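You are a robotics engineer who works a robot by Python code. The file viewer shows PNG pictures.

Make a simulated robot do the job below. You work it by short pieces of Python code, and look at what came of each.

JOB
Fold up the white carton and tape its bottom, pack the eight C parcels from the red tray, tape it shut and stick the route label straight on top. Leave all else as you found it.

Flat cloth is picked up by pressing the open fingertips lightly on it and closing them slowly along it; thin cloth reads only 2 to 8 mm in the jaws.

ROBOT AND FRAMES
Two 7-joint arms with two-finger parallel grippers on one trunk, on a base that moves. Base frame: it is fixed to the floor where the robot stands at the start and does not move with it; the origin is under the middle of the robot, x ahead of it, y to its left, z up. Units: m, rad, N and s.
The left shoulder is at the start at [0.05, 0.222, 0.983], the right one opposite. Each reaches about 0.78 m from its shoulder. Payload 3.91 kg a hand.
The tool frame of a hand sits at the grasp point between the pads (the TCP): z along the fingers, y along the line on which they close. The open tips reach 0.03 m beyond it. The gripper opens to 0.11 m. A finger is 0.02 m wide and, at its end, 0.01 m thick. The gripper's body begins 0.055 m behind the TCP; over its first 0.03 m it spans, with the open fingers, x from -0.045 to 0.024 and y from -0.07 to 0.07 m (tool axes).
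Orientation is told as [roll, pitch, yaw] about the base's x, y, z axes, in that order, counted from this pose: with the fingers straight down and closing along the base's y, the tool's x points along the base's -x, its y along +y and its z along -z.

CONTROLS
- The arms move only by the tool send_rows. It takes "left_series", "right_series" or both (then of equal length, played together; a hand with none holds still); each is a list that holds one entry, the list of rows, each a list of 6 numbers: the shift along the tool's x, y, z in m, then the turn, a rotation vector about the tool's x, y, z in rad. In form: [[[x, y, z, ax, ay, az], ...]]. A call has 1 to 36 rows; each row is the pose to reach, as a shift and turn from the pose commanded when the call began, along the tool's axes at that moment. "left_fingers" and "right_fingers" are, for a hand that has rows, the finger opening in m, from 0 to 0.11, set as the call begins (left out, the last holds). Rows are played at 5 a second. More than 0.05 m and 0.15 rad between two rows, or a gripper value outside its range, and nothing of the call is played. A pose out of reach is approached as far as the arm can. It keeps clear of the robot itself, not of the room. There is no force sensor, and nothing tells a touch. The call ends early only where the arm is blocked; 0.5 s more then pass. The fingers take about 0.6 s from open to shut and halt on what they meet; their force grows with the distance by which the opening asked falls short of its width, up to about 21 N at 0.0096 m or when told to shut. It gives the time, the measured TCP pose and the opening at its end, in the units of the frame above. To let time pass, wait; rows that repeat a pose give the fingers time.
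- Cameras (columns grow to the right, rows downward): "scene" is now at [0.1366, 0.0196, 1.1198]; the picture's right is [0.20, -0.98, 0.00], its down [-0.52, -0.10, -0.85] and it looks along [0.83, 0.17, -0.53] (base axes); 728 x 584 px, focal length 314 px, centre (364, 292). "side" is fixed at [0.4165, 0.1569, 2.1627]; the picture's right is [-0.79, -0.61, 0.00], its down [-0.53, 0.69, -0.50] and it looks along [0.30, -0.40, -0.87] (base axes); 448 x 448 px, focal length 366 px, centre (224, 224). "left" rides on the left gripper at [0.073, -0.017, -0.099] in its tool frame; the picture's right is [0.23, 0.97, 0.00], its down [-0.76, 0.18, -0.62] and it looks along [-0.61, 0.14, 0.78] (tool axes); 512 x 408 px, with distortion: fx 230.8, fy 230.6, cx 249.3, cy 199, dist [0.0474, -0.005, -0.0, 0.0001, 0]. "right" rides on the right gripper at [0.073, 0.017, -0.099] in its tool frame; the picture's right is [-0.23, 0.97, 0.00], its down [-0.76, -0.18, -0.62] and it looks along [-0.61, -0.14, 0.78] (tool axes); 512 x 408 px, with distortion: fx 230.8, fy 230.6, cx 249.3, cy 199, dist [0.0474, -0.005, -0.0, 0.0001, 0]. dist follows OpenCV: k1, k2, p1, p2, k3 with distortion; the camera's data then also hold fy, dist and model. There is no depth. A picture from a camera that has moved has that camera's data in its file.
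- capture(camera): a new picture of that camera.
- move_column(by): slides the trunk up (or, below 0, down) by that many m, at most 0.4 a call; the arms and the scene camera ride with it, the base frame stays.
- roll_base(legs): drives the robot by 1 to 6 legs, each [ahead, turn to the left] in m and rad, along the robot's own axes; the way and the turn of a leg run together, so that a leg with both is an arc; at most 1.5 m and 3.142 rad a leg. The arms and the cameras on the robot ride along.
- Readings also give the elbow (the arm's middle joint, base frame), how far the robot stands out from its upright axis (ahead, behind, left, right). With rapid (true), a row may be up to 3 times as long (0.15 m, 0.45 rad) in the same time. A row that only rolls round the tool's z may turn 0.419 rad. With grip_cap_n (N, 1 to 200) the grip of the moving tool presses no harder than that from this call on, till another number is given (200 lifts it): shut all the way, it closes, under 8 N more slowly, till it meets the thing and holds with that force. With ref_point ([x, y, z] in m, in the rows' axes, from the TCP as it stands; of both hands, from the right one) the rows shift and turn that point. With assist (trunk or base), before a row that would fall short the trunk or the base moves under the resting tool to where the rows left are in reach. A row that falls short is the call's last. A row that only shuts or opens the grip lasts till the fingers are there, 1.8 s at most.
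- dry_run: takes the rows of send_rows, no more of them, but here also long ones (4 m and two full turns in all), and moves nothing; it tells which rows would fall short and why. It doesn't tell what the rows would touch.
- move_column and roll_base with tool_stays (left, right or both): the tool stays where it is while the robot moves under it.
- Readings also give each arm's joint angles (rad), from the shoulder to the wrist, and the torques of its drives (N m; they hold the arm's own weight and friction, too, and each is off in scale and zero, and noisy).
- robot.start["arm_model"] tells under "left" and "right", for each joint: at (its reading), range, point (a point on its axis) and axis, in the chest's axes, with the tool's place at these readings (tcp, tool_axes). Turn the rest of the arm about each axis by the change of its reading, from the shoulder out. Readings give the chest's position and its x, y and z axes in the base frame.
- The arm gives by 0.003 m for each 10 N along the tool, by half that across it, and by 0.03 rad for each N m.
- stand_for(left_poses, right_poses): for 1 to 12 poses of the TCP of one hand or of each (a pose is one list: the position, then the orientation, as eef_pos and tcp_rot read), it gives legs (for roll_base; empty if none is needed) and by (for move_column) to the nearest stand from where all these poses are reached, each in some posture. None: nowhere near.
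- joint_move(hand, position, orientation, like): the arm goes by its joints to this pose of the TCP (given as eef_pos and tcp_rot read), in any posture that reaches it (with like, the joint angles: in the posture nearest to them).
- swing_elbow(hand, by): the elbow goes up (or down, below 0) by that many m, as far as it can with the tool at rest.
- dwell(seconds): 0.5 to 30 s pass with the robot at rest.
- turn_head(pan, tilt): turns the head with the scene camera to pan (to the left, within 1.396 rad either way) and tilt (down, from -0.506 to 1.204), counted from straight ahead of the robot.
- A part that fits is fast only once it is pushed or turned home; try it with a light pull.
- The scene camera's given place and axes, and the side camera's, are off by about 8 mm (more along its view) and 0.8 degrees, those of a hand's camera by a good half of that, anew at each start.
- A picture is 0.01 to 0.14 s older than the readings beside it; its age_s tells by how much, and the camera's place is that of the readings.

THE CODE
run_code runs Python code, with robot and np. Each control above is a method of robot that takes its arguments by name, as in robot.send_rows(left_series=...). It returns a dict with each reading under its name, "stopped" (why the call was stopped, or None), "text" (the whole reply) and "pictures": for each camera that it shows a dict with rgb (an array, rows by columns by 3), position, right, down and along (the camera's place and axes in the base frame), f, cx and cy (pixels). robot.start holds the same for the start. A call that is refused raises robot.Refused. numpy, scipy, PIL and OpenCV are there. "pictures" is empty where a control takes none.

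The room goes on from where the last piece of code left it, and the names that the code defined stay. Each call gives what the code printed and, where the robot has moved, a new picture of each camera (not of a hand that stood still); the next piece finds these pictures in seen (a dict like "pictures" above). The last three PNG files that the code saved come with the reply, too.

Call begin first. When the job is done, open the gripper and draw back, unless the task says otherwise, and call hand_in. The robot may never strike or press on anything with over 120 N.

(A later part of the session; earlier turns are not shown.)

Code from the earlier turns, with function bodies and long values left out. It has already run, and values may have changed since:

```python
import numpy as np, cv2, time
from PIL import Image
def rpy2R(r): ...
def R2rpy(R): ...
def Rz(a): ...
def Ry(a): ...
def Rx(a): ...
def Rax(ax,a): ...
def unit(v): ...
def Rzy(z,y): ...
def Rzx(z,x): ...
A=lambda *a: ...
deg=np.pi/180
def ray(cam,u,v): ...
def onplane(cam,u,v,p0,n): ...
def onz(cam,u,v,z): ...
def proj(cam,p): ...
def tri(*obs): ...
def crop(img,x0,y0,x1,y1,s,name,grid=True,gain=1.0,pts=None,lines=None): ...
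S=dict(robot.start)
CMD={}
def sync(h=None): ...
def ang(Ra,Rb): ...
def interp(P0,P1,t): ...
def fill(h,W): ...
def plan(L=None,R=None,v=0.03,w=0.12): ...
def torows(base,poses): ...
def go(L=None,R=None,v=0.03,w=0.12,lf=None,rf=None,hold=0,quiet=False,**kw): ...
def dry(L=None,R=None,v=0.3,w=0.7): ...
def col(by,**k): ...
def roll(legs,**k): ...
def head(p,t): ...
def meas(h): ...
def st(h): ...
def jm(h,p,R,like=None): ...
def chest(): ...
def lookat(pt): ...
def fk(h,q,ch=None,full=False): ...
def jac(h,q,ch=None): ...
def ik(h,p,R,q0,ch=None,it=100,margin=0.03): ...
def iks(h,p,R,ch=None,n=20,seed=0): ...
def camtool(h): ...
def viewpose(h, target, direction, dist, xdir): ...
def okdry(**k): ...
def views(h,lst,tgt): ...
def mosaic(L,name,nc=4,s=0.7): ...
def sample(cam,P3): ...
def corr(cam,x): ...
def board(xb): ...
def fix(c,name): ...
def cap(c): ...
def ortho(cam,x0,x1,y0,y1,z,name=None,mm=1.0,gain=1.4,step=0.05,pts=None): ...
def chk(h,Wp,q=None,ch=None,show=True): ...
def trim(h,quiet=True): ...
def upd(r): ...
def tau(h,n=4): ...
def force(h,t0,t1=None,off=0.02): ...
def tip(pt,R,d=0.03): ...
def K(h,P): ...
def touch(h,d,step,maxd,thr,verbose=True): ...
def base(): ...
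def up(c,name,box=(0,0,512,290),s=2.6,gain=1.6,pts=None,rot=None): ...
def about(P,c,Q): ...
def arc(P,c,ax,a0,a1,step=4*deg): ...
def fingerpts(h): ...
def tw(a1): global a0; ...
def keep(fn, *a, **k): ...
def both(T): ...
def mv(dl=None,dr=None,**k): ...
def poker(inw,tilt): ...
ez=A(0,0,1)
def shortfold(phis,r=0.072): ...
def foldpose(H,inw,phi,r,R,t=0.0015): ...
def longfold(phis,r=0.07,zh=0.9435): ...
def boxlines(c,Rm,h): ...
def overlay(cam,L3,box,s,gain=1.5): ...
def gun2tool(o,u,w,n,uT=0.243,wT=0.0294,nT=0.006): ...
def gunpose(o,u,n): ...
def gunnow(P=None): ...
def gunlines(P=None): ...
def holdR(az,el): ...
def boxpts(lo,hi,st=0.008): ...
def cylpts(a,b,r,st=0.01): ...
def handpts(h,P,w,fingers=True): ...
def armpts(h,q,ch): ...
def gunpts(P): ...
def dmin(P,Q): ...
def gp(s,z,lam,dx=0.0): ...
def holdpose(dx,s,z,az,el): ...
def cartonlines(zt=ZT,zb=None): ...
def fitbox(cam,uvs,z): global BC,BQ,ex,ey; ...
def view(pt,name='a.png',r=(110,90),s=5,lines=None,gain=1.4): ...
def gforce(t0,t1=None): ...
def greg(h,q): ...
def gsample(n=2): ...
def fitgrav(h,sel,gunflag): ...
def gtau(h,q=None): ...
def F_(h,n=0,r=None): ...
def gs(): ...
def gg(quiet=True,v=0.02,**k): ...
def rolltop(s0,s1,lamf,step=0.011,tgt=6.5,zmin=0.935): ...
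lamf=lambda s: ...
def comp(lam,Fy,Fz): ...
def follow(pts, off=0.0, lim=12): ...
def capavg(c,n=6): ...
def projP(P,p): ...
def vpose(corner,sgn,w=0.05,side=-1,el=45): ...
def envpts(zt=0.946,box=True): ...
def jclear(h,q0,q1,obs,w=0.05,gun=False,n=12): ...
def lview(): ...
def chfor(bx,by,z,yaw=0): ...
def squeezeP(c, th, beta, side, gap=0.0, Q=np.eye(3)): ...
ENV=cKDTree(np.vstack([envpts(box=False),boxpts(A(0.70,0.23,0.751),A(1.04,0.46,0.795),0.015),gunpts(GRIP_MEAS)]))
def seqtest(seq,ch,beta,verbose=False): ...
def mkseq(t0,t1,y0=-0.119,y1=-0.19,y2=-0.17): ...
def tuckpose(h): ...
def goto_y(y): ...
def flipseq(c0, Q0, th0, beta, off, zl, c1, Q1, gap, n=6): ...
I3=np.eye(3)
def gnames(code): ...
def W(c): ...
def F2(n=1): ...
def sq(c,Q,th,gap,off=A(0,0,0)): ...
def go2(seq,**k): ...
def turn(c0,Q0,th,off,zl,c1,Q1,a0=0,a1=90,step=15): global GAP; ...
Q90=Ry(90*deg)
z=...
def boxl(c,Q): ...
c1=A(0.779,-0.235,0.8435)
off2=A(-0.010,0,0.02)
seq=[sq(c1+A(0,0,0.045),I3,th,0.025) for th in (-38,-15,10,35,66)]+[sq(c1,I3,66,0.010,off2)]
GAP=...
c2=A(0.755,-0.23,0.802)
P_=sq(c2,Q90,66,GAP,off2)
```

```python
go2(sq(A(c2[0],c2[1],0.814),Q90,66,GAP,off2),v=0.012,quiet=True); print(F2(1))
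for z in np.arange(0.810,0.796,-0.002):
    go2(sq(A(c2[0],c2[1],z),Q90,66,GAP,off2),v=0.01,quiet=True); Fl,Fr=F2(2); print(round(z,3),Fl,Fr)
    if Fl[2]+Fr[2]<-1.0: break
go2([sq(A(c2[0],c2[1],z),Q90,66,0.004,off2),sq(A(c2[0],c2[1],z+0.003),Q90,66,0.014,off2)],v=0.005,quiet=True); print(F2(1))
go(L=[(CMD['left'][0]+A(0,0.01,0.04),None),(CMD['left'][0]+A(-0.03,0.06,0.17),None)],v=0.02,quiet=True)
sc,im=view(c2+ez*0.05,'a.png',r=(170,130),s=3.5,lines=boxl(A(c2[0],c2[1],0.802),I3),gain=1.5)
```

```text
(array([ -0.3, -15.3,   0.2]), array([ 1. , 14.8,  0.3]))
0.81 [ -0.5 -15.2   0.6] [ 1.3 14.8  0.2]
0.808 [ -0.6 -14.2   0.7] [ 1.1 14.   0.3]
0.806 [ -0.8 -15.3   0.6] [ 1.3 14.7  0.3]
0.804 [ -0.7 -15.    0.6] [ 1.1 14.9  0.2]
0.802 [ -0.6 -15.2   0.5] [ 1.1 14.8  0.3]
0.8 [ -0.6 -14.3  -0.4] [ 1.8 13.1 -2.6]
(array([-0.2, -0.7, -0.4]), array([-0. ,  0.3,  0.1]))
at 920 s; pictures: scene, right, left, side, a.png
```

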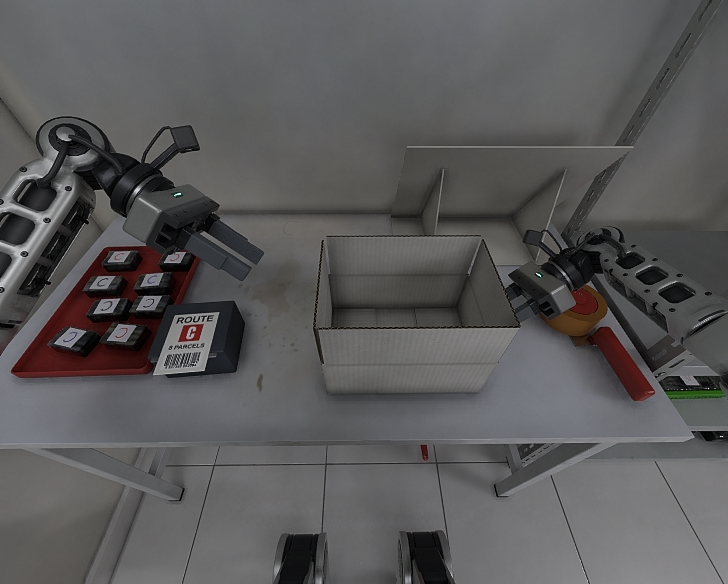

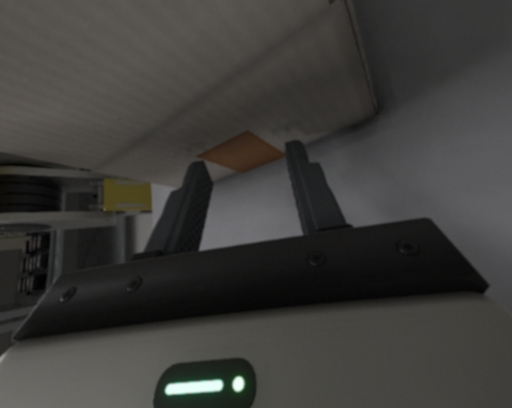

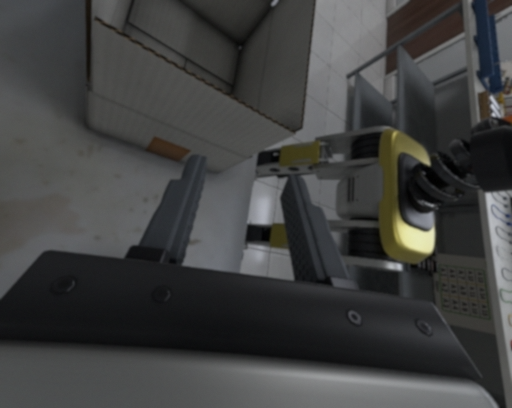

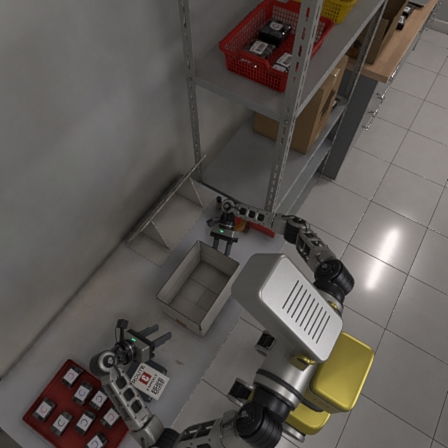

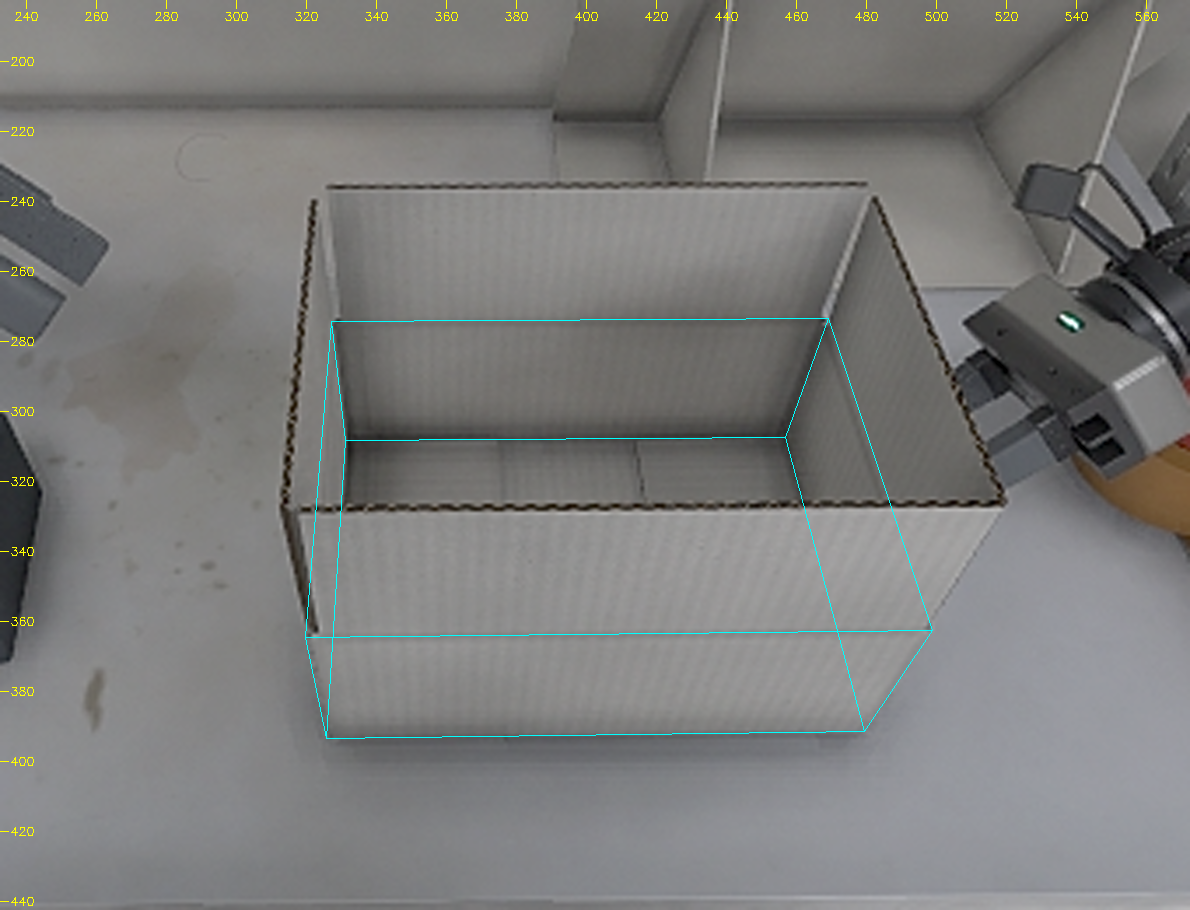

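```python
BC=A(0.7555,-0.2305,0); BQ=np.eye(3); ex,ey=BQ[:,0],BQ[:,1]
tg=A(0.84,0.335,0.78)
PV=viewpose('left',tg,unit(A(0.12,0.1,-1)),0.30,A(1,0.4,0.6)); print(PV[0],PV[1].round(2))
print(okdry(L=PV)); chk('left',[PV])
```

```text
[0.7896 0.2864 0.9546] [[ 0.83  0.39  0.39]
 [ 0.33 -0.92  0.21]
 [ 0.45 -0.04 -0.89]]
True
True [0.79  0.286 0.955] [ 0.53  1.17 -0.39  1.8  -2.23  1.51  0.74] [0.45 0.33 1.06]
at 920 s; pictures: scene, side
```

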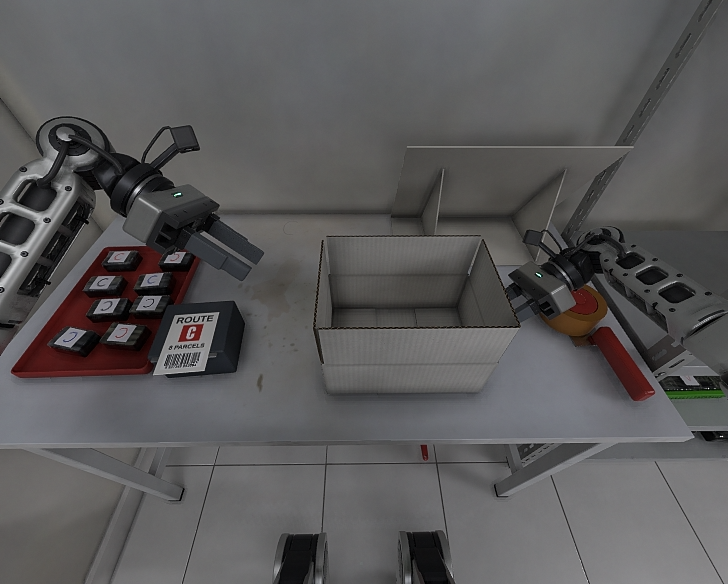

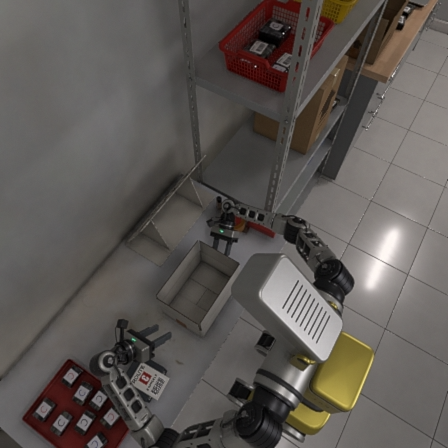

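```python
go(L=PV,v=0.03,w=0.12,lf=0.10)
T1=capavg('left',3)
PV2=viewpose('left',A(0.80,0.335,0.78),unit(A(0.55,0.1,-1)),0.27,A(1,0.3,1))
if okdry(L=PV2): go(L=PV2,v=0.03,w=0.12)
T2=capavg('left',3)
up(T1,'a.png',box=(60,0,440,260),s=3,gain=1.7); up(T2,'b.png',box=(60,0,440,260),s=3,gain=1.7)
ortho(T1,0.68,1.06,0.20,0.49,0.785,'c.png',0.4);
```

```text
L p=[0.7897 0.2859 0.9565] z=[ 0.39  0.22 -0.89] y=[ 0.39 -0.92 -0.05] w=0.0998 err=[ 0.2 -0.4  1.9] 0.003 q=[ 0.55  1.16 -0.4   1.8  -2.23  1.52  0.74] el=[0.45 0.34 1.06]
L p=[0.6993 0.2974 0.8981] z=[ 0.72  0.15 -0.68] y=[ 0.24 -0.97  0.04] w=0.0998 err=[1.3 1.4 2.5] 0.006 q=[-0.55  0.8   0.52  2.16 -2.48  1.    0.43] el=[0.28 0.28 0.98]
at 926 s; pictures: scene, left, side, a.png, b.png, c.png
```

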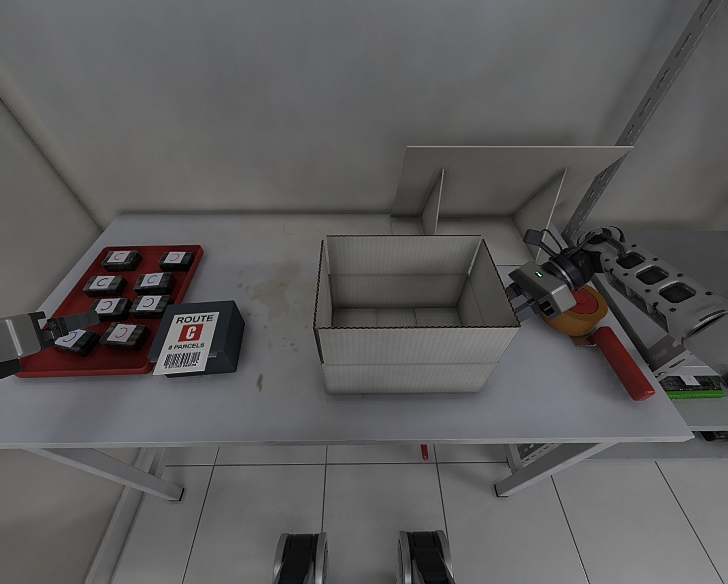

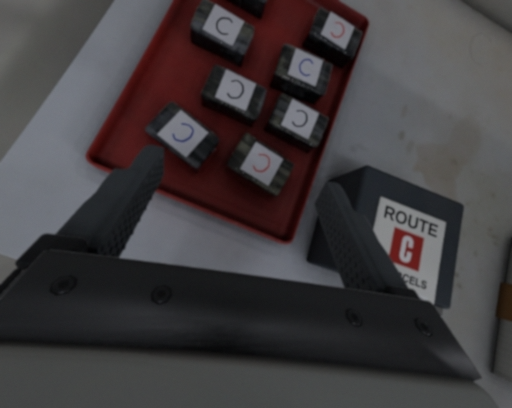

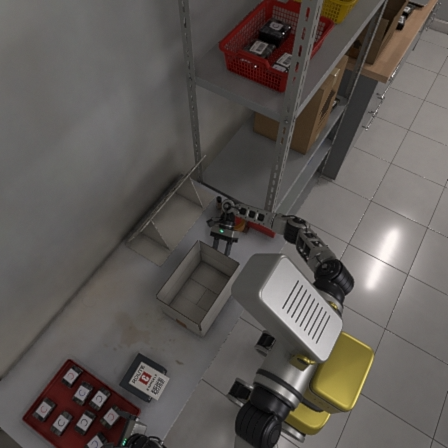

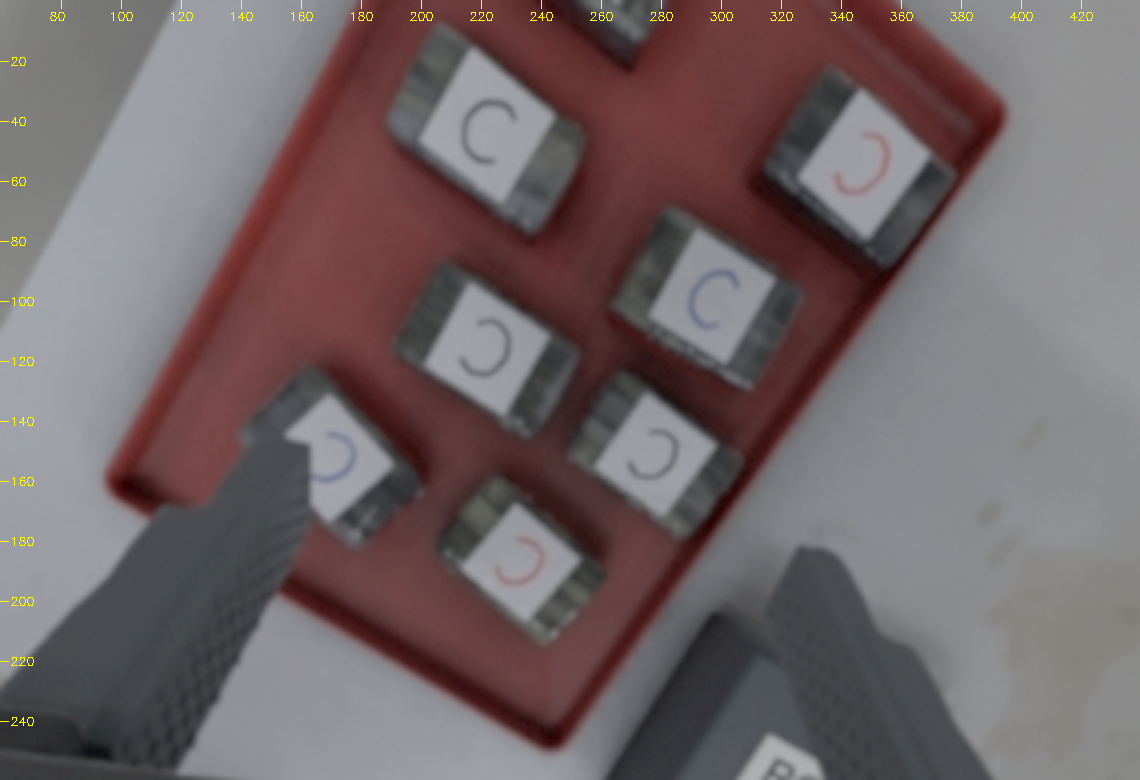

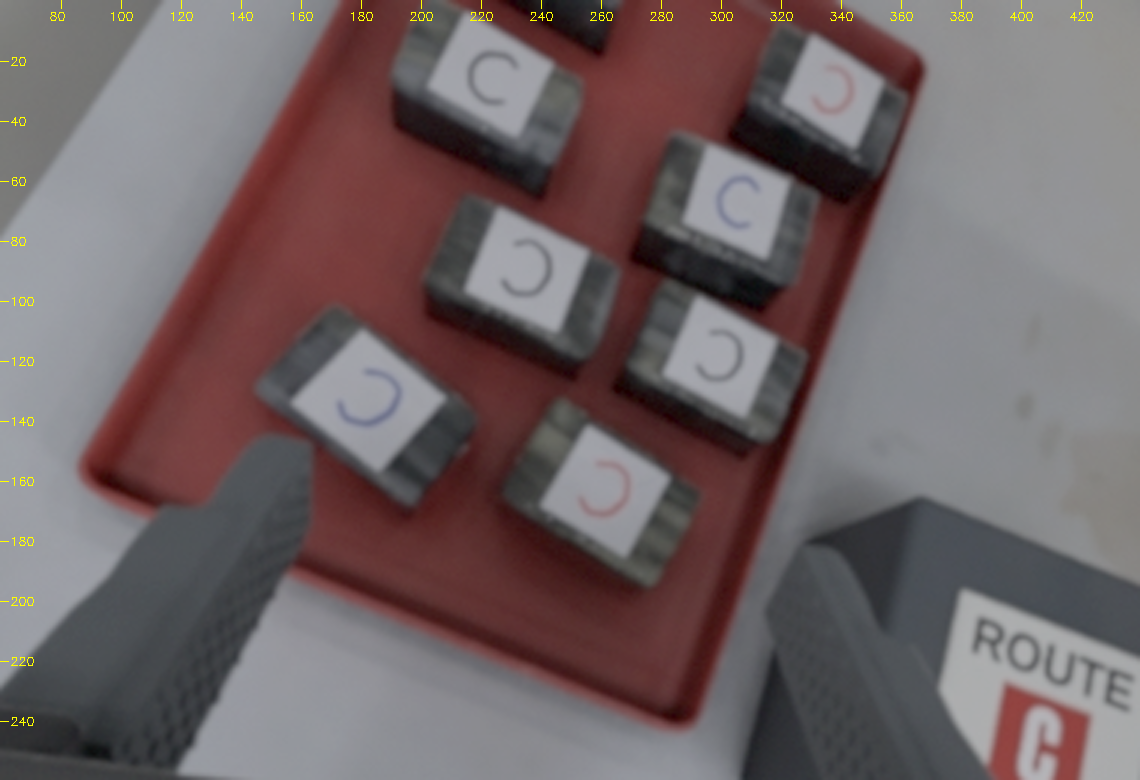

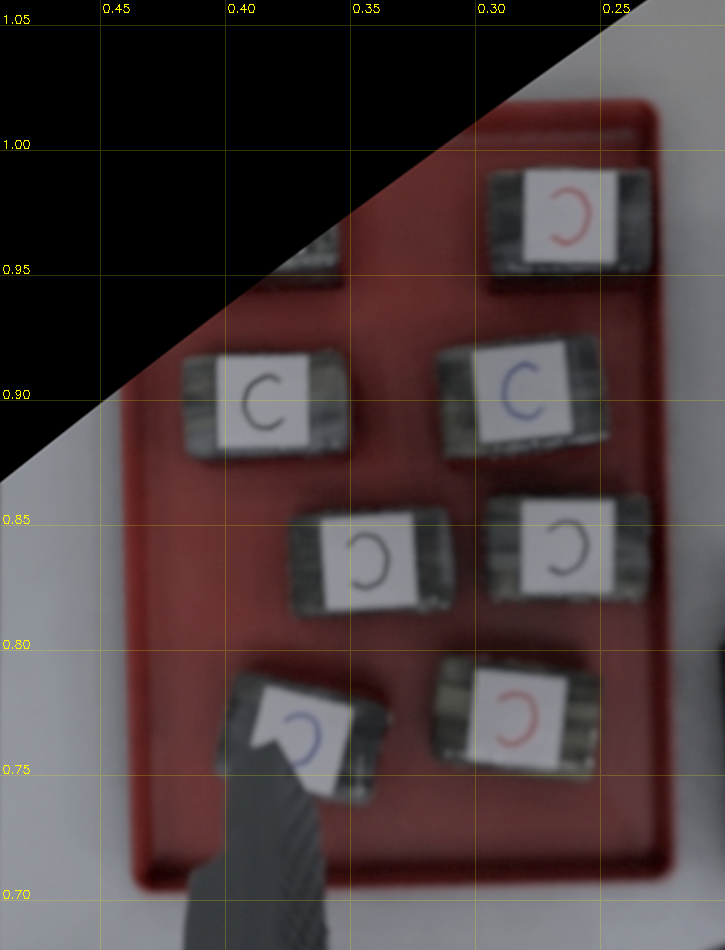

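```python
import cv2
def labels(cam,z,x0=0.70,x1=1.03,y0=0.22,y1=0.45,mm=0.5):
    xs=np.arange(x1,x0,-mm/1000); ys=np.arange(y1,y0,-mm/1000); X,Y=np.meshgrid(xs,ys,indexing='ij')
    pts=np.column_stack([X.ravel(),Y.ravel(),np.full(X.size,z)]); uv=proj(cam,pts).reshape(*X.shape,2).astype(np.float32)
    im=cv2.remap(cam['rgb'],uv[...,0],uv[...,1],cv2.INTER_LINEAR); g=im.min(2).astype(float)
    thr=0.72*np.percentile(g[40:-40,40:-40],97); m=(g>thr).astype(np.uint8); m=cv2.morphologyEx(m,cv2.MORPH_CLOSE,np.ones((11,11),np.uint8))
    out=[]
    for c_ in cv2.findContours(m,cv2.RETR_EXTERNAL,cv2.CHAIN_APPROX_NONE)[0]:
        Pw=np.column_stack([xs[c_[:,0,1]],ys[c_[:,0,0]]]); (cx,cy),(a,b_),an=cv2.minAreaRect((Pw*1000).astype(np.float32))
        if 28<a<46 and 28<b_<46: out.append((cx/1000,cy/1000,((an+45)%90)-45,a,b_))
    return np.array(sorted(out)),im
sc=capavg('scene',3)
L1,_=labels(T1,0.785); L2,_=labels(T2,0.785); L3,im3=labels(sc,0.785); print(L1.round(4),L2.round(4),L3.round(4),sep='\n')
for a in L2:
    obs_=[(T2,*proj(T2,A(a[0],a[1],0.785)))]
    for Lx,cm in ((L1,T1),(L3,sc)):
        if len(Lx):
            k=np.argmin(np.hypot(*(Lx[:,:2]-a[:2]).T))
            if np.hypot(*(Lx[k,:2]-a[:2]))<0.02: obs_.append((cm,*proj(cm,A(Lx[k,0],Lx[k,1],0.785))))
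    if len(obs_)>1: print(len(obs_),tri(*obs_))
Image.fromarray(np.clip(im3*1.6,0,255).astype(np.uint8)).save('a.png')
```

```text
[[  0.7637   0.3708 -14.0362  36.0165  36.1378]
 [  0.7721   0.2833  -6.3402  36.2768  35.835 ]
 [  0.8353   0.3427   3.4682  35.7375  35.6467]
 [  0.8412   0.2632   0.      35.5     35.5   ]
 [  0.8992   0.385    0.      35.5     36.    ]
 [  0.9031   0.2813   5.8263  35.3369  35.5501]
 [  0.9738   0.2622   0.      35.5     35.5   ]]
[[  0.763    0.3722 -14.0362  35.2889  35.5315]
 [  0.7713   0.2856  -6.0725  35.0681  34.7613]
 [  0.834    0.3442   3.8141  35.6874  35.5544]
 [  0.8402   0.2652   0.      35.5     35.5   ]
 [  0.8968   0.3862   0.      35.5     35.5   ]
 [  0.9034   0.283    6.009   36.2209  36.4303]
 [  0.9713   0.2641  -1.023   35.3694  35.5479]]
[[  0.7608   0.3681 -14.8757  36.0318  36.2885]
 [  0.7693   0.2798  -6.0725  35.7768  36.0625]
 [  0.8329   0.34     3.6914  36.2311  36.2472]
 [  0.8395   0.261    0.      37.      36.    ]
 [  0.8965   0.382    0.      37.      36.    ]
 [  0.9035   0.2818   6.4416  36.7985  36.1093]
 [  0.9721   0.2601  -0.8681  36.7458  36.1625]
 [  0.9761   0.3864   1.7624  36.1752  36.106 ]]
3 (array([0.7635, 0.3722, 0.7816]), array([0.001 , 0.0007, 0.0004]))
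3 (array([0.7722, 0.2839, 0.781 ]), array([0.0014, 0.0011, 0.0004]))
3 (array([0.8358, 0.3437, 0.7816]), array([0.0009, 0.0007, 0.0002]))
3 (array([0.8419, 0.2637, 0.7821]), array([0.001 , 0.0009, 0.0002]))
3 (array([0.9006, 0.3868, 0.7806]), array([0.0007, 0.0007, 0.    ]))
3 (array([0.9035, 0.2821, 0.7848]), array([0.0009, 0.0008, 0.0002]))
3 (array([0.9754, 0.2626, 0.7819]), array([0.0008, 0.0008, 0.0001]))
at 926 s; pictures: a.png
```

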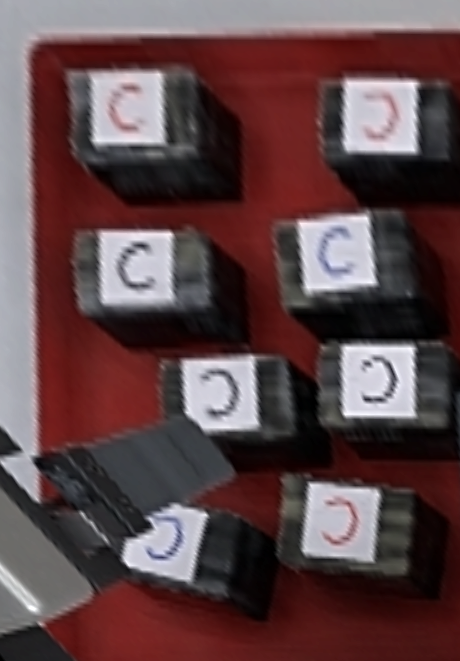

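```python
PARC=[(0.7722,0.2839,-6.2,0.781),(0.7635,0.3722,-14.2,0.7816),(0.8419,0.2637,0,0.782),(0.8358,0.3437,3.6,0.7816),(0.9035,0.2821,6,0.7848),(0.9006,0.3868,0,0.7806),(0.9754,0.2626,-0.7,0.782),(0.978,0.3885,1.8,0.784)]
go(L=PV,v=0.03,quiet=True)
Pp=lambda y,gap: squeezeP(A(BC[0],y,0.803),0,42,-1,gap)
seq=[Pp(BC[1],0.012)]
print(ENV.query(handpts('right',seq[0],0.07))[0].min(),okdry(R=seq+[Pp(-0.15,0)]))
go(R=seq,v=0.015,rf=0.07,quiet=True)
go(R=Pp(-0.15,0.0),v=0.008,quiet=True); print(F_('right',2))
go(R=Pp(-0.15,0.02),v=0.01,quiet=True)
sc,im=view(A(0.755,-0.15,0.85),'a.png',r=(150,120),s=4,lines=boxl(A(BC[0],-0.15,0.802),I3),gain=1.5)
```

```text
0.03757134426984009 True
[-0.2 -0.4  0.5]
at 933 s; pictures: scene, right, left, side, a.png
```

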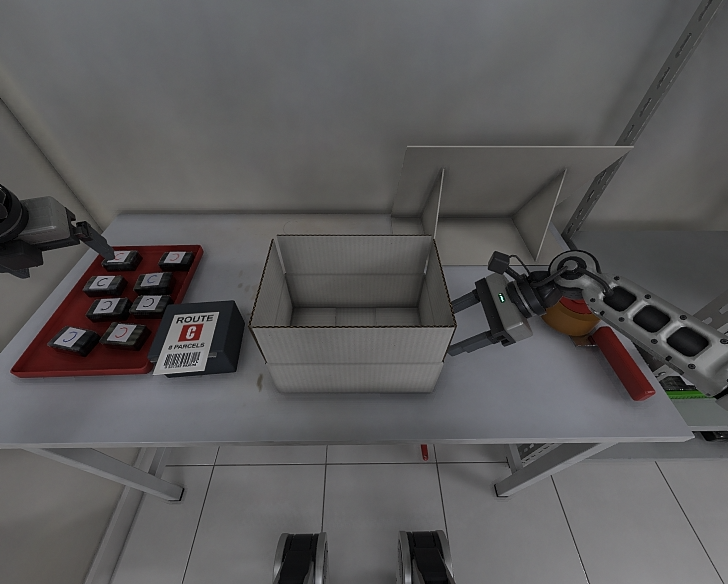

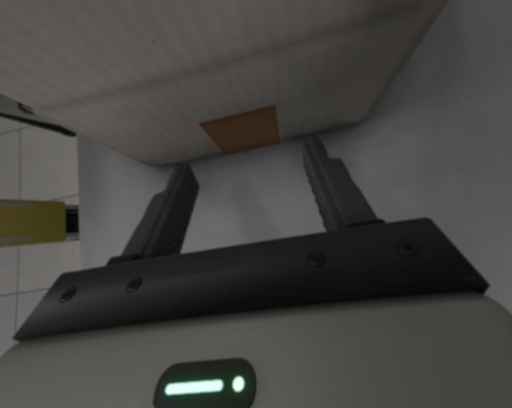

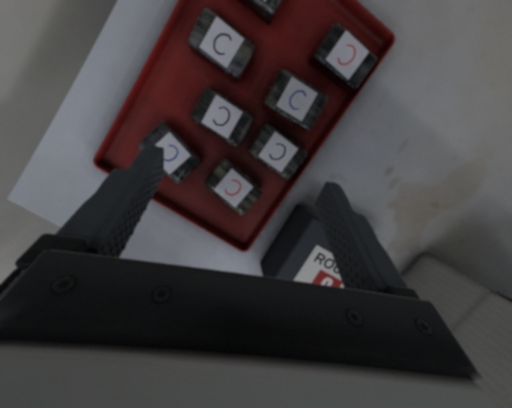

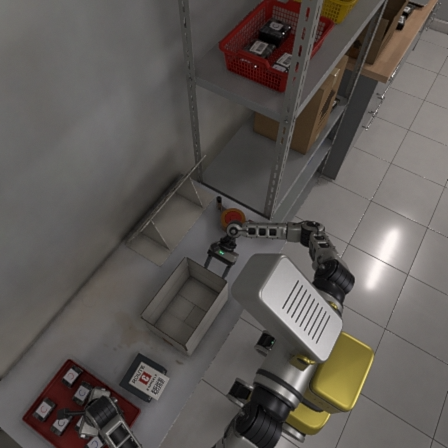

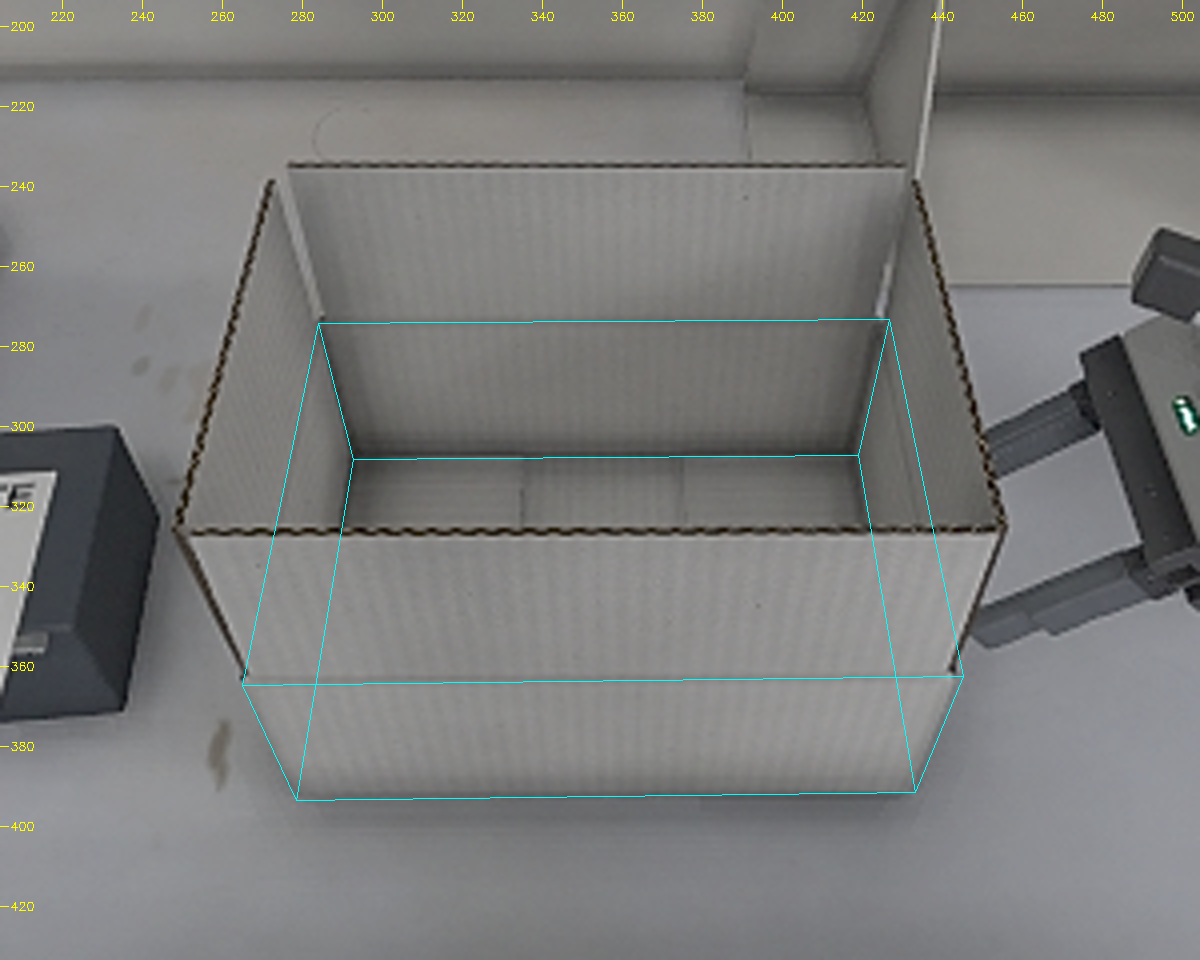

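```python
for uv in ((277,234.5),(431,234.5),(252,326.5),(454,325.5),(273,238.5),(249,324),(433.5,238.5),(455.5,323.5)): print(uv,onz(sc,*uv,0.943)[:2]-A(0.7555,-0.1495))
BC=A(0.7555,-0.1495,0); ZF=0.757
def gripR(cd,al): return Rzx(A(0,-np.sin(al*deg),-np.cos(al*deg)),cd*A(0,np.cos(al*deg),-np.sin(al*deg)))
def gripP(pb,Q,cd,al,ht=0.009):
    R=gripR(cd,al); t_=A(0,-0.008*np.tan(al*deg),ht+0.01*abs(np.sin(al*deg))); return (pb+Q@(t_-0.03*R[:,2]),Q@R)
def placeP(x,y,cd,al,ga,dz=0.0,ht=0.009):
    sg=np.sign(x); Qg=Ry(-sg*ga*deg); e=A(-sg*0.0215,0,0); pb=A(x,y,ZF+dz)+e-Qg@e
    p,R=gripP(pb,Qg,cd,al,ht); return (BC+BQ@p,BQ@R)
HX,HY=0.0875,0.1275
def boxclear(pts):
    q_=(pts-BC)@BQ; dx=HX-np.abs(q_[:,0]); dy=HY-np.abs(q_[:,1]); d=np.minimum(dx,dy); h=q_[:,2]-0.945
    d=np.where(h>0,np.hypot(np.abs(d),h),d); return round(float(d.min()),4)
for (x,y) in ((0.056,0.083),(0.056,0),(0.056,-0.083),(0,0.042),(0,-0.042)):
    for cd in (1,-1):
        best=[]
        for al in range(-30,31,5):
            for ga in ((14,18,22) if x else (0,)):
                P_=placeP(x,y,cd,al,ga); pts=handpts('left',P_,0.047)
                c_=min(boxclear(pts+ez*h_) for h_ in (0,0.03,0.06,0.1)); best.append((c_,al,ga))
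        best.sort(reverse=True); print(x,y,cd,[b_ for b_ in best if b_[0]>0.001][:14])
```

```text
(277, 234.5) [0.0956 0.1275]
(431, 234.5) [ 0.0938 -0.126 ]
(252, 326.5) [-0.0875  0.1288]
(454, 325.5) [-0.0889 -0.1265]
(273, 238.5) [0.0854 0.1323]
(249, 324) [-0.0836  0.1334]
(433.5, 238.5) [ 0.0835 -0.1285]
(455.5, 323.5) [-0.0859 -0.129 ]
0.056 0.083 1 []
0.056 0.083 -1 [(0.0028, -5, 22), (0.002, -10, 22)]
0.056 0 1 [(0.0034, 0, 22), (0.0028, 5, 22), (0.0028, -5, 22), (0.002, -10, 22)]
0.056 0 -1 [(0.0034, 0, 22), (0.0028, 5, 22), (0.0028, -5, 22), (0.002, 10, 22)]
0.056 -0.083 1 [(0.0028, 5, 22), (0.002, 10, 22)]
0.056 -0.083 -1 []
0 0.042 1 [(0.0175, -20, 0), (0.0175, -25, 0), (0.0175, -30, 0), (0.0125, -15, 0), (0.0012, -10, 0)]
0 0.042 -1 [(0.0175, 5, 0), (0.0175, 0, 0), (0.0175, -5, 0), (0.0175, -10, 0), (0.0175, -15, 0), (0.0175, -20, 0), (0.0122, 10, 0), (0.0104, -25, 0), (0.0032, -30, 0)]
0 -0.042 1 [(0.0175, 20, 0), (0.0175, 15, 0), (0.0175, 10, 0), (0.0175, 5, 0), (0.0175, 0, 0), (0.0175, -5, 0), (0.0122, -10, 0), (0.0104, 25, 0), (0.0032, 30, 0)]
0 -0.042 -1 [(0.0175, 30, 0), (0.0175, 25, 0), (0.0175, 20, 0), (0.0125, 15, 0), (0.0012, 10, 0)]
at 933 s; pictures: none, as the robot has not moved
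```

```python
BC=A(0.757,-0.149,0)
go(R=(CMD['right'][0]+A(-0.03,-0.09,0.09),None),v=0.02,quiet=True)
def pickP(i,cd,al,dz=0.0):
    x,y,yaw,zt=PARC[i]; return gripP(A(x,y,0.7545+dz),Rz(yaw*deg),cd,al)
def upP(P,z): return (A(P[0][0],P[0][1],z),P[1])
PLAN=[(0,1,5,0.051,-0.082,22),(1,1,5,-0.051,-0.082,22),(2,1,0,0.051,0.0,22),(3,1,0,-0.051,0.0,22),(4,-1,-5,0.051,0.082,22),(5,-1,-5,-0.051,0.082,22)]
q=None
for i,cd,al,x,y,ga in PLAN[:4]:
    Pk=pickP(i,cd,al); Pl=placeP(x,y,cd,al,ga)
    print(i,min(boxclear(handpts('left',Pl,0.05)+ez*h_) for h_ in (0,0.03,0.06,0.1)))
    q=chk('left',[upP(Pk,0.90),Pk,upP(Pk,0.95),upP(Pl,1.015),Pl,upP(Pl,1.015)],q=q)
i,cd,al,x,y,ga=PLAN[0]; Pk=pickP(i,cd,al); Pl=placeP(x,y,cd,al,ga)
seq=[upP(Pk,0.90),Pk,upP(Pk,0.95),(A(0.77,0.08,1.015),Pk[1]),upP(Pl,1.015),Pl]
print(okdry(L=seq))
```

```text
0 0.0054
True [0.772 0.286 0.9  ] [ 0.59  0.77 -0.1   1.38 -2.3   1.98  1.43] [0.5  0.27 0.99]
True [0.772 0.286 0.794] [ 0.48  0.7  -0.13  1.22 -2.37  1.71  1.35] [0.49 0.25 0.96]
True [0.772 0.286 0.95 ] [ 0.74  0.93 -0.3   1.41 -2.06  1.97  1.55] [0.5  0.3  1.04]
True [ 0.792 -0.229  1.015] [ 1.16 -0.07 -0.98  1.53 -2.45  1.9   2.72] [0.64 0.03 1.05]
True [ 0.792 -0.229  0.802] [ 0.84  0.   -1.22  1.34 -2.68  1.43  2.72] [0.59 0.05 0.96]
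True [ 0.792 -0.229  1.015] [ 1.16 -0.07 -0.98  1.53 -2.45  1.9   2.72] [0.64 0.03 1.05]
1 0.0054
True [0.764 0.374 0.9  ] [ 0.8   1.07 -0.55  1.09 -1.94  1.72  1.15] [0.49 0.32 1.07]
True [0.764 0.374 0.794] [ 0.7   0.95 -0.59  0.89 -1.99  1.48  1.05] [0.5  0.3  1.03]
True [0.764 0.374 0.95 ] [ 0.9   1.09 -0.54  1.12 -1.94  1.84  1.17] [0.49 0.32 1.08]
True [ 0.722 -0.229  1.015] [ 1.37 -0.05 -1.15  1.18 -1.52  1.94  2.86] [0.66 0.03 1.11]
True [ 0.722 -0.229  0.802] [ 1.06 -0.08 -1.37  0.95 -1.75  1.6   2.58] [0.63 0.02 1.02]
True [ 0.722 -0.229  1.015] [ 1.37 -0.05 -1.14  1.18 -1.52  1.94  2.86] [0.66 0.03 1.11]
2 0.0084
True [0.842 0.264 0.9  ] [ 1.18  0.9  -1.12  1.11 -1.84  1.58  1.72] [0.55 0.29 1.09]
True [0.842 0.264 0.794] [ 1.03  0.8  -1.16  0.91 -1.87  1.35  1.64] [0.56 0.26 1.05]
True [0.842 0.264 0.95 ] [ 1.27  0.92 -1.11  1.14 -1.83  1.69  1.73] [0.56 0.29 1.11]
True [ 0.792 -0.149  1.015] [ 1.37  0.25 -1.23  1.71 -2.12  1.8   2.87] [0.66 0.12 1.11]
True [ 0.792 -0.149  0.801] [ 1.03  0.25 -1.49  1.53 -2.46  1.38  2.89] [0.62 0.12 1.01]
True [ 0.792 -0.149  1.015] [ 1.37  0.25 -1.23  1.71 -2.12  1.8   2.87] [0.66 0.12 1.11]
3 0.0084
True [0.836 0.344 0.9  ] [ 1.22  0.93 -1.12  0.85 -1.83  1.55  1.52] [0.55 0.29 1.1 ]
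True [0.836 0.344 0.794] [ 1.08  0.77 -1.14  0.57 -1.82  1.32  1.39] [0.57 0.26 1.06]
True [0.836 0.344 0.95 ] [ 1.31  0.95 -1.12  0.89 -1.84  1.66  1.53] [0.55 0.3  1.12]
True [ 0.722 -0.149  1.015] [ 1.41  0.18 -1.24  1.38 -1.41  1.97  2.85] [0.66 0.1  1.12]
True [ 0.722 -0.149  0.801] [ 1.1   0.14 -1.45  1.17 -1.7   1.63  2.59] [0.63 0.09 1.03]
True [ 0.722 -0.149  1.015] [ 1.41  0.18 -1.23  1.38 -1.41  1.98  2.85] [0.66 0.1  1.12]
True
at 935 s; pictures: scene, right, side
```

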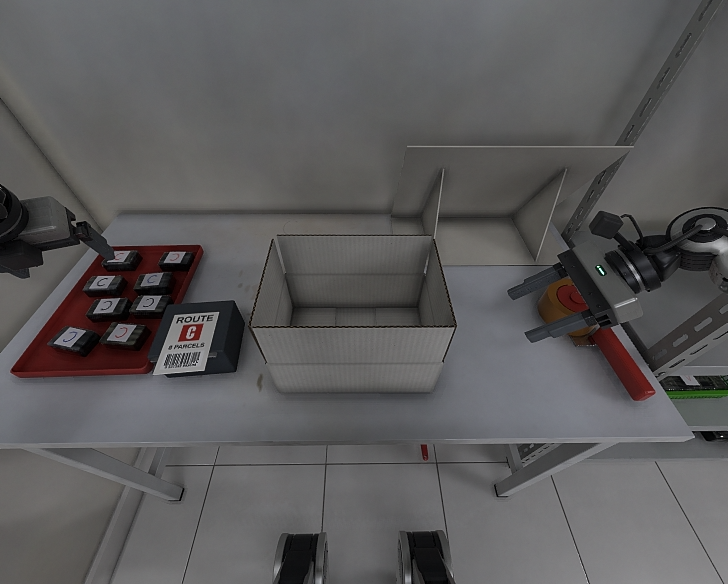

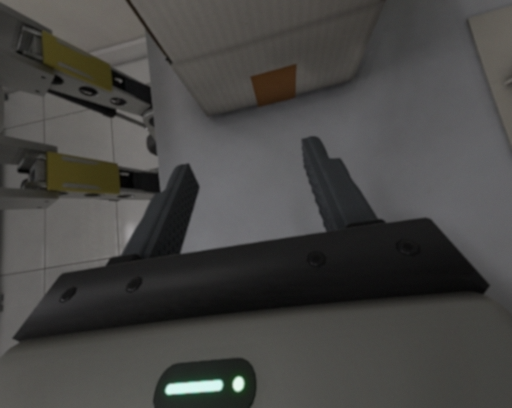

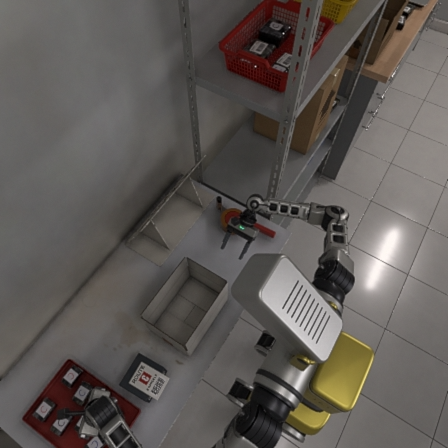

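```python
col(0.04); roll([[0.035,0]]); print(base(),chest()[0])
def flapclear(q=None,h='left'):
    q=np.array(S[h+'_joint angles']) if q is None else q
    pts=armpts(h,q,None); t=np.linspace(-1,1,60)[:,None]; rim=np.vstack([A(s_*0.09,0,0.945)+t*A(0,0.13,0) for s_ in (1,-1)]+[A(0,s_*0.13,0.945)+t*A(0.09,0,0) for s_ in (1,-1)])@BQ.T+BC
    J=fk(h,q,None,True)[2]; a,b_=np.array(J[3]),np.array(J[5]); u_=np.clip((rim-a)@(b_-a)/((b_-a)@(b_-a)),0,1)
    return round(float(np.linalg.norm(rim-(a+u_[:,None]*(b_-a)),axis=1).min()-0.045),3)
i,cd,al,x,y,ga=PLAN[0]; Pk=pickP(i,cd,al); Pl=placeP(x,y,cd,al,ga)
go(L=upP(Pk,0.88),lf=0.056,v=0.03,w=0.15)
upd_=robot.swing_elbow(hand='left',by=0.12); upd(upd_); print(st('left'))
q=chk('left',[Pk,upP(Pk,0.95),upP(Pl,1.015),Pl]); print(flapclear(q))
def parcl(pb,Q): return boxlines(pb+Q@A(0,0,0.014),Q,A(0.0215,0.033,0.014))
l=cap('left'); Image.fromarray(overlay(l,parcl(A(*PARC[0][:2],0.7545),Rz(PARC[0][2]*deg)),(130,60,370,300),4,gain=1.7)).save('a.png')
```

```text
chest [0.3297, -0.1299, 1.1988] [-0.442, 0.041]
base [0.3646, -0.1286, 0.087] [0.516, 0.293, 0.544, 0.554]
[ 0.352  -0.1599 -0.0003] [ 0.3526 -0.1585  1.1983]
L p=[0.7717 0.2852 0.8817] z=[-0.01 -0.09 -1.  ] y=[ 0.99 -0.11 -0.  ] w=0.0562 err=[-0.7 -0.6  1.7] 0.005 q=[ 0.36  0.88 -0.14  1.47 -2.15  1.78  1.49] el=[0.49 0.29 1.03]
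L p=[0.7714 0.2852 0.8821] z=[-0.01 -0.09 -1.  ] y=[ 0.99 -0.11 -0.  ] w=0.0562 err=[-1.  -0.6  2.1] 0.003 q=[ 0.93  1.25 -1.17  1.48 -1.65  1.34  1.65] el=[0.49 0.34 1.14]
True [0.772 0.286 0.794] [ 0.81  1.13 -1.23  1.29 -1.68  1.15  1.58] [0.51 0.32 1.1 ]
True [0.772 0.286 0.95 ] [ 1.04  1.31 -1.12  1.55 -1.61  1.5   1.67] [0.49 0.34 1.16]
True [ 0.792 -0.229  1.015] [ 1.22  0.06 -1.23  1.68 -2.29  1.77  2.96] [0.69 0.06 1.1 ]
True [ 0.792 -0.229  0.802] [ 0.91  0.07 -1.5   1.39 -2.59  1.31  2.96] [0.64 0.06 1.02]
0.007
at 941 s; pictures: scene, right, left, side, a.png
```

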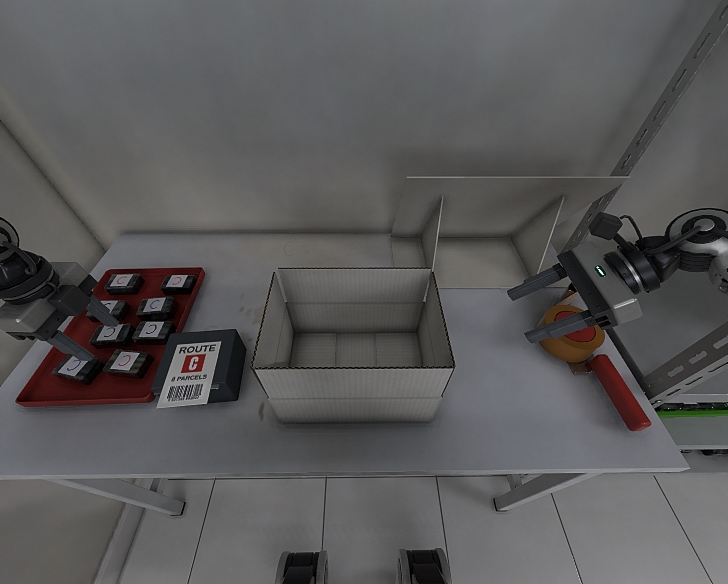

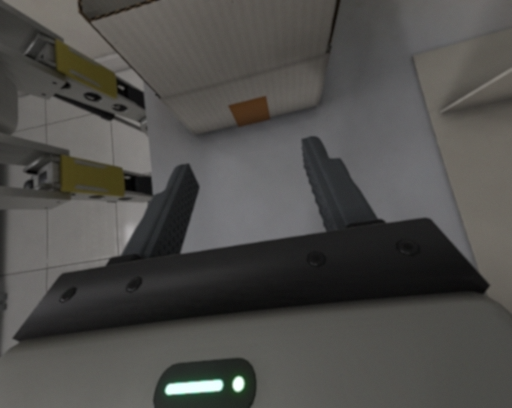

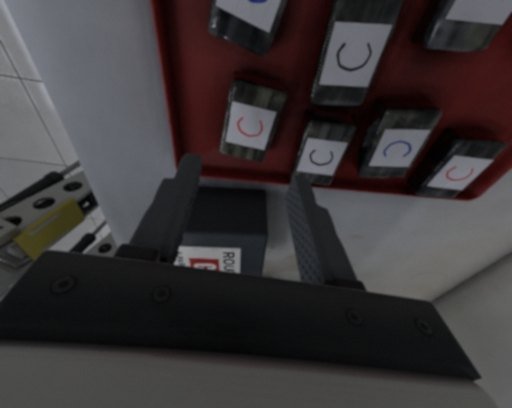

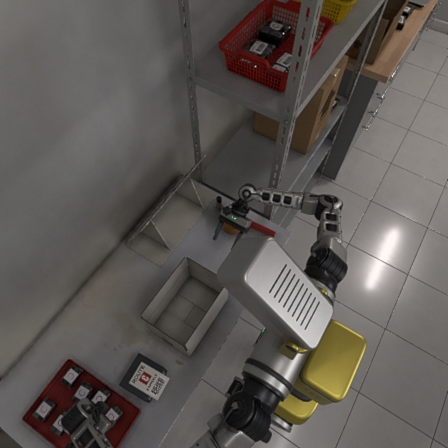

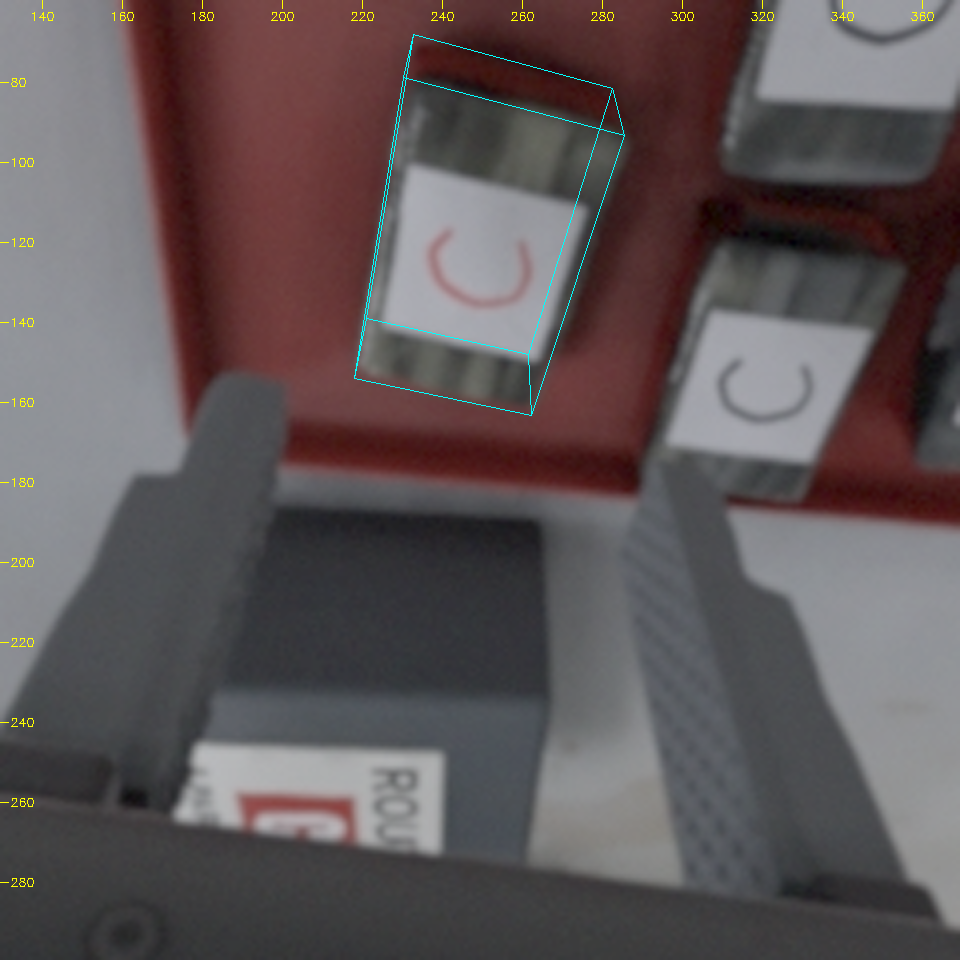

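```python
q0=np.array(S['left_joint angles']); Ph_=upP(Pk,0.93)
qf,ok=ik('left',*Ph_,q0*A(1,1,1,1,1,-1,1)+A(0,0,0,0,np.pi,0,-np.pi),None); print(ok,qf.round(2))
OB=np.vstack([envpts(zt=0.945),boxpts(A(0.70,0.23,0.751),A(1.04,0.46,0.79),0.015),boxpts(A(0.2,0.62,0.7),A(1.2,0.63,1.5),0.03)])
print(jclear('left',q0,qf,OB))
q=qf
for i,cd,al,x,y,ga in PLAN[:4]:
    Pk_=pickP(i,cd,al); Pl_=placeP(x,y,cd,al,ga)
    q=chk('left',[upP(Pk_,0.9),Pk_,upP(Pk_,0.95),upP(Pl_,1.015),Pl_],q=q); print(flapclear(q))
```

```text
True [ 1.    1.3  -1.13  1.54  1.52 -1.45 -1.48]
[0.061, 0.048, 0.075, 0.136, 0.166, 0.191, 0.202, 0.198, 0.163, 0.125, 0.105, 0.107]
True [0.772 0.286 0.9  ] [ 0.96  1.27 -1.16  1.5   1.5  -1.38 -1.49] [0.49 0.34 1.15]
True [0.772 0.286 0.794] [ 0.81  1.13 -1.23  1.29  1.46 -1.15 -1.56] [0.51 0.32 1.11]
True [0.772 0.286 0.95 ] [ 1.04  1.31 -1.12  1.55  1.53 -1.5  -1.47] [0.49 0.34 1.16]
True [ 0.792 -0.229  1.015] [ 1.3   0.08 -1.32  1.68  0.94 -1.7  -0.12] [0.69 0.07 1.13]
True [ 0.792 -0.229  0.802] [ 0.98  0.07 -1.6   1.39  0.62 -1.27 -0.12] [0.65 0.06 1.03]
0.014
True [0.764 0.374 0.9  ] [ 1.19  1.31 -1.46  1.22  1.65 -1.33 -1.93] [0.49 0.34 1.17]
True [0.764 0.374 0.794] [ 1.    1.14 -1.52  0.98  1.73 -1.1  -2.05] [0.52 0.32 1.12]
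True [0.764 0.374 0.95 ] [ 1.3   1.35 -1.44  1.28  1.64 -1.46 -1.91] [0.49 0.35 1.18]
True [ 0.722 -0.229  1.015] [ 1.45  0.06 -1.45  1.38  1.83 -1.67 -0.21] [0.7  0.06 1.17]
True [ 0.722 -0.229  0.802] [ 1.11 -0.03 -1.67  1.05  1.59 -1.37 -0.48] [0.67 0.03 1.07]
0.018
True [0.842 0.264 0.9  ] [ 1.36  1.04 -1.62  1.27  1.54 -1.32 -1.34] [0.57 0.31 1.16]
True [0.842 0.264 0.794] [ 1.16  0.9  -1.65  1.03  1.55 -1.09 -1.42] [0.59 0.28 1.12]
True [0.842 0.264 0.95 ] [ 1.46  1.08 -1.6   1.32  1.55 -1.43 -1.32] [0.56 0.31 1.18]
True [ 0.792 -0.149  1.015] [ 1.57  0.33 -1.59  1.86  1.18 -1.54 -0.02] [0.69 0.14 1.2 ]
True [ 0.792 -0.149  0.801] [ 1.2   0.24 -1.87  1.58  0.77 -1.19  0.05] [0.67 0.11 1.09]
0.018
True [0.836 0.344 0.9  ] [ 1.47  1.07 -1.82  1.04  1.7  -1.25 -1.55] [0.56 0.31 1.18]
True [0.836 0.344 0.794] [ 1.21  0.89 -1.82  0.75  1.81 -1.05 -1.68] [0.59 0.28 1.12]
True [0.836 0.344 0.95 ] [ 1.59  1.11 -1.83  1.1   1.69 -1.36 -1.52] [0.55 0.32 1.2 ]
True [ 0.722 -0.149  1.015] [ 1.66  0.26 -1.71  1.56  2.02 -1.57 -0.3 ] [0.69 0.12 1.22]
True [ 0.722 -0.149  0.801] [ 1.28  0.14 -1.93  1.26  1.77 -1.28 -0.49] [0.69 0.09 1.11]
0.018
at 941 s; pictures: none, as the robot has not moved
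```

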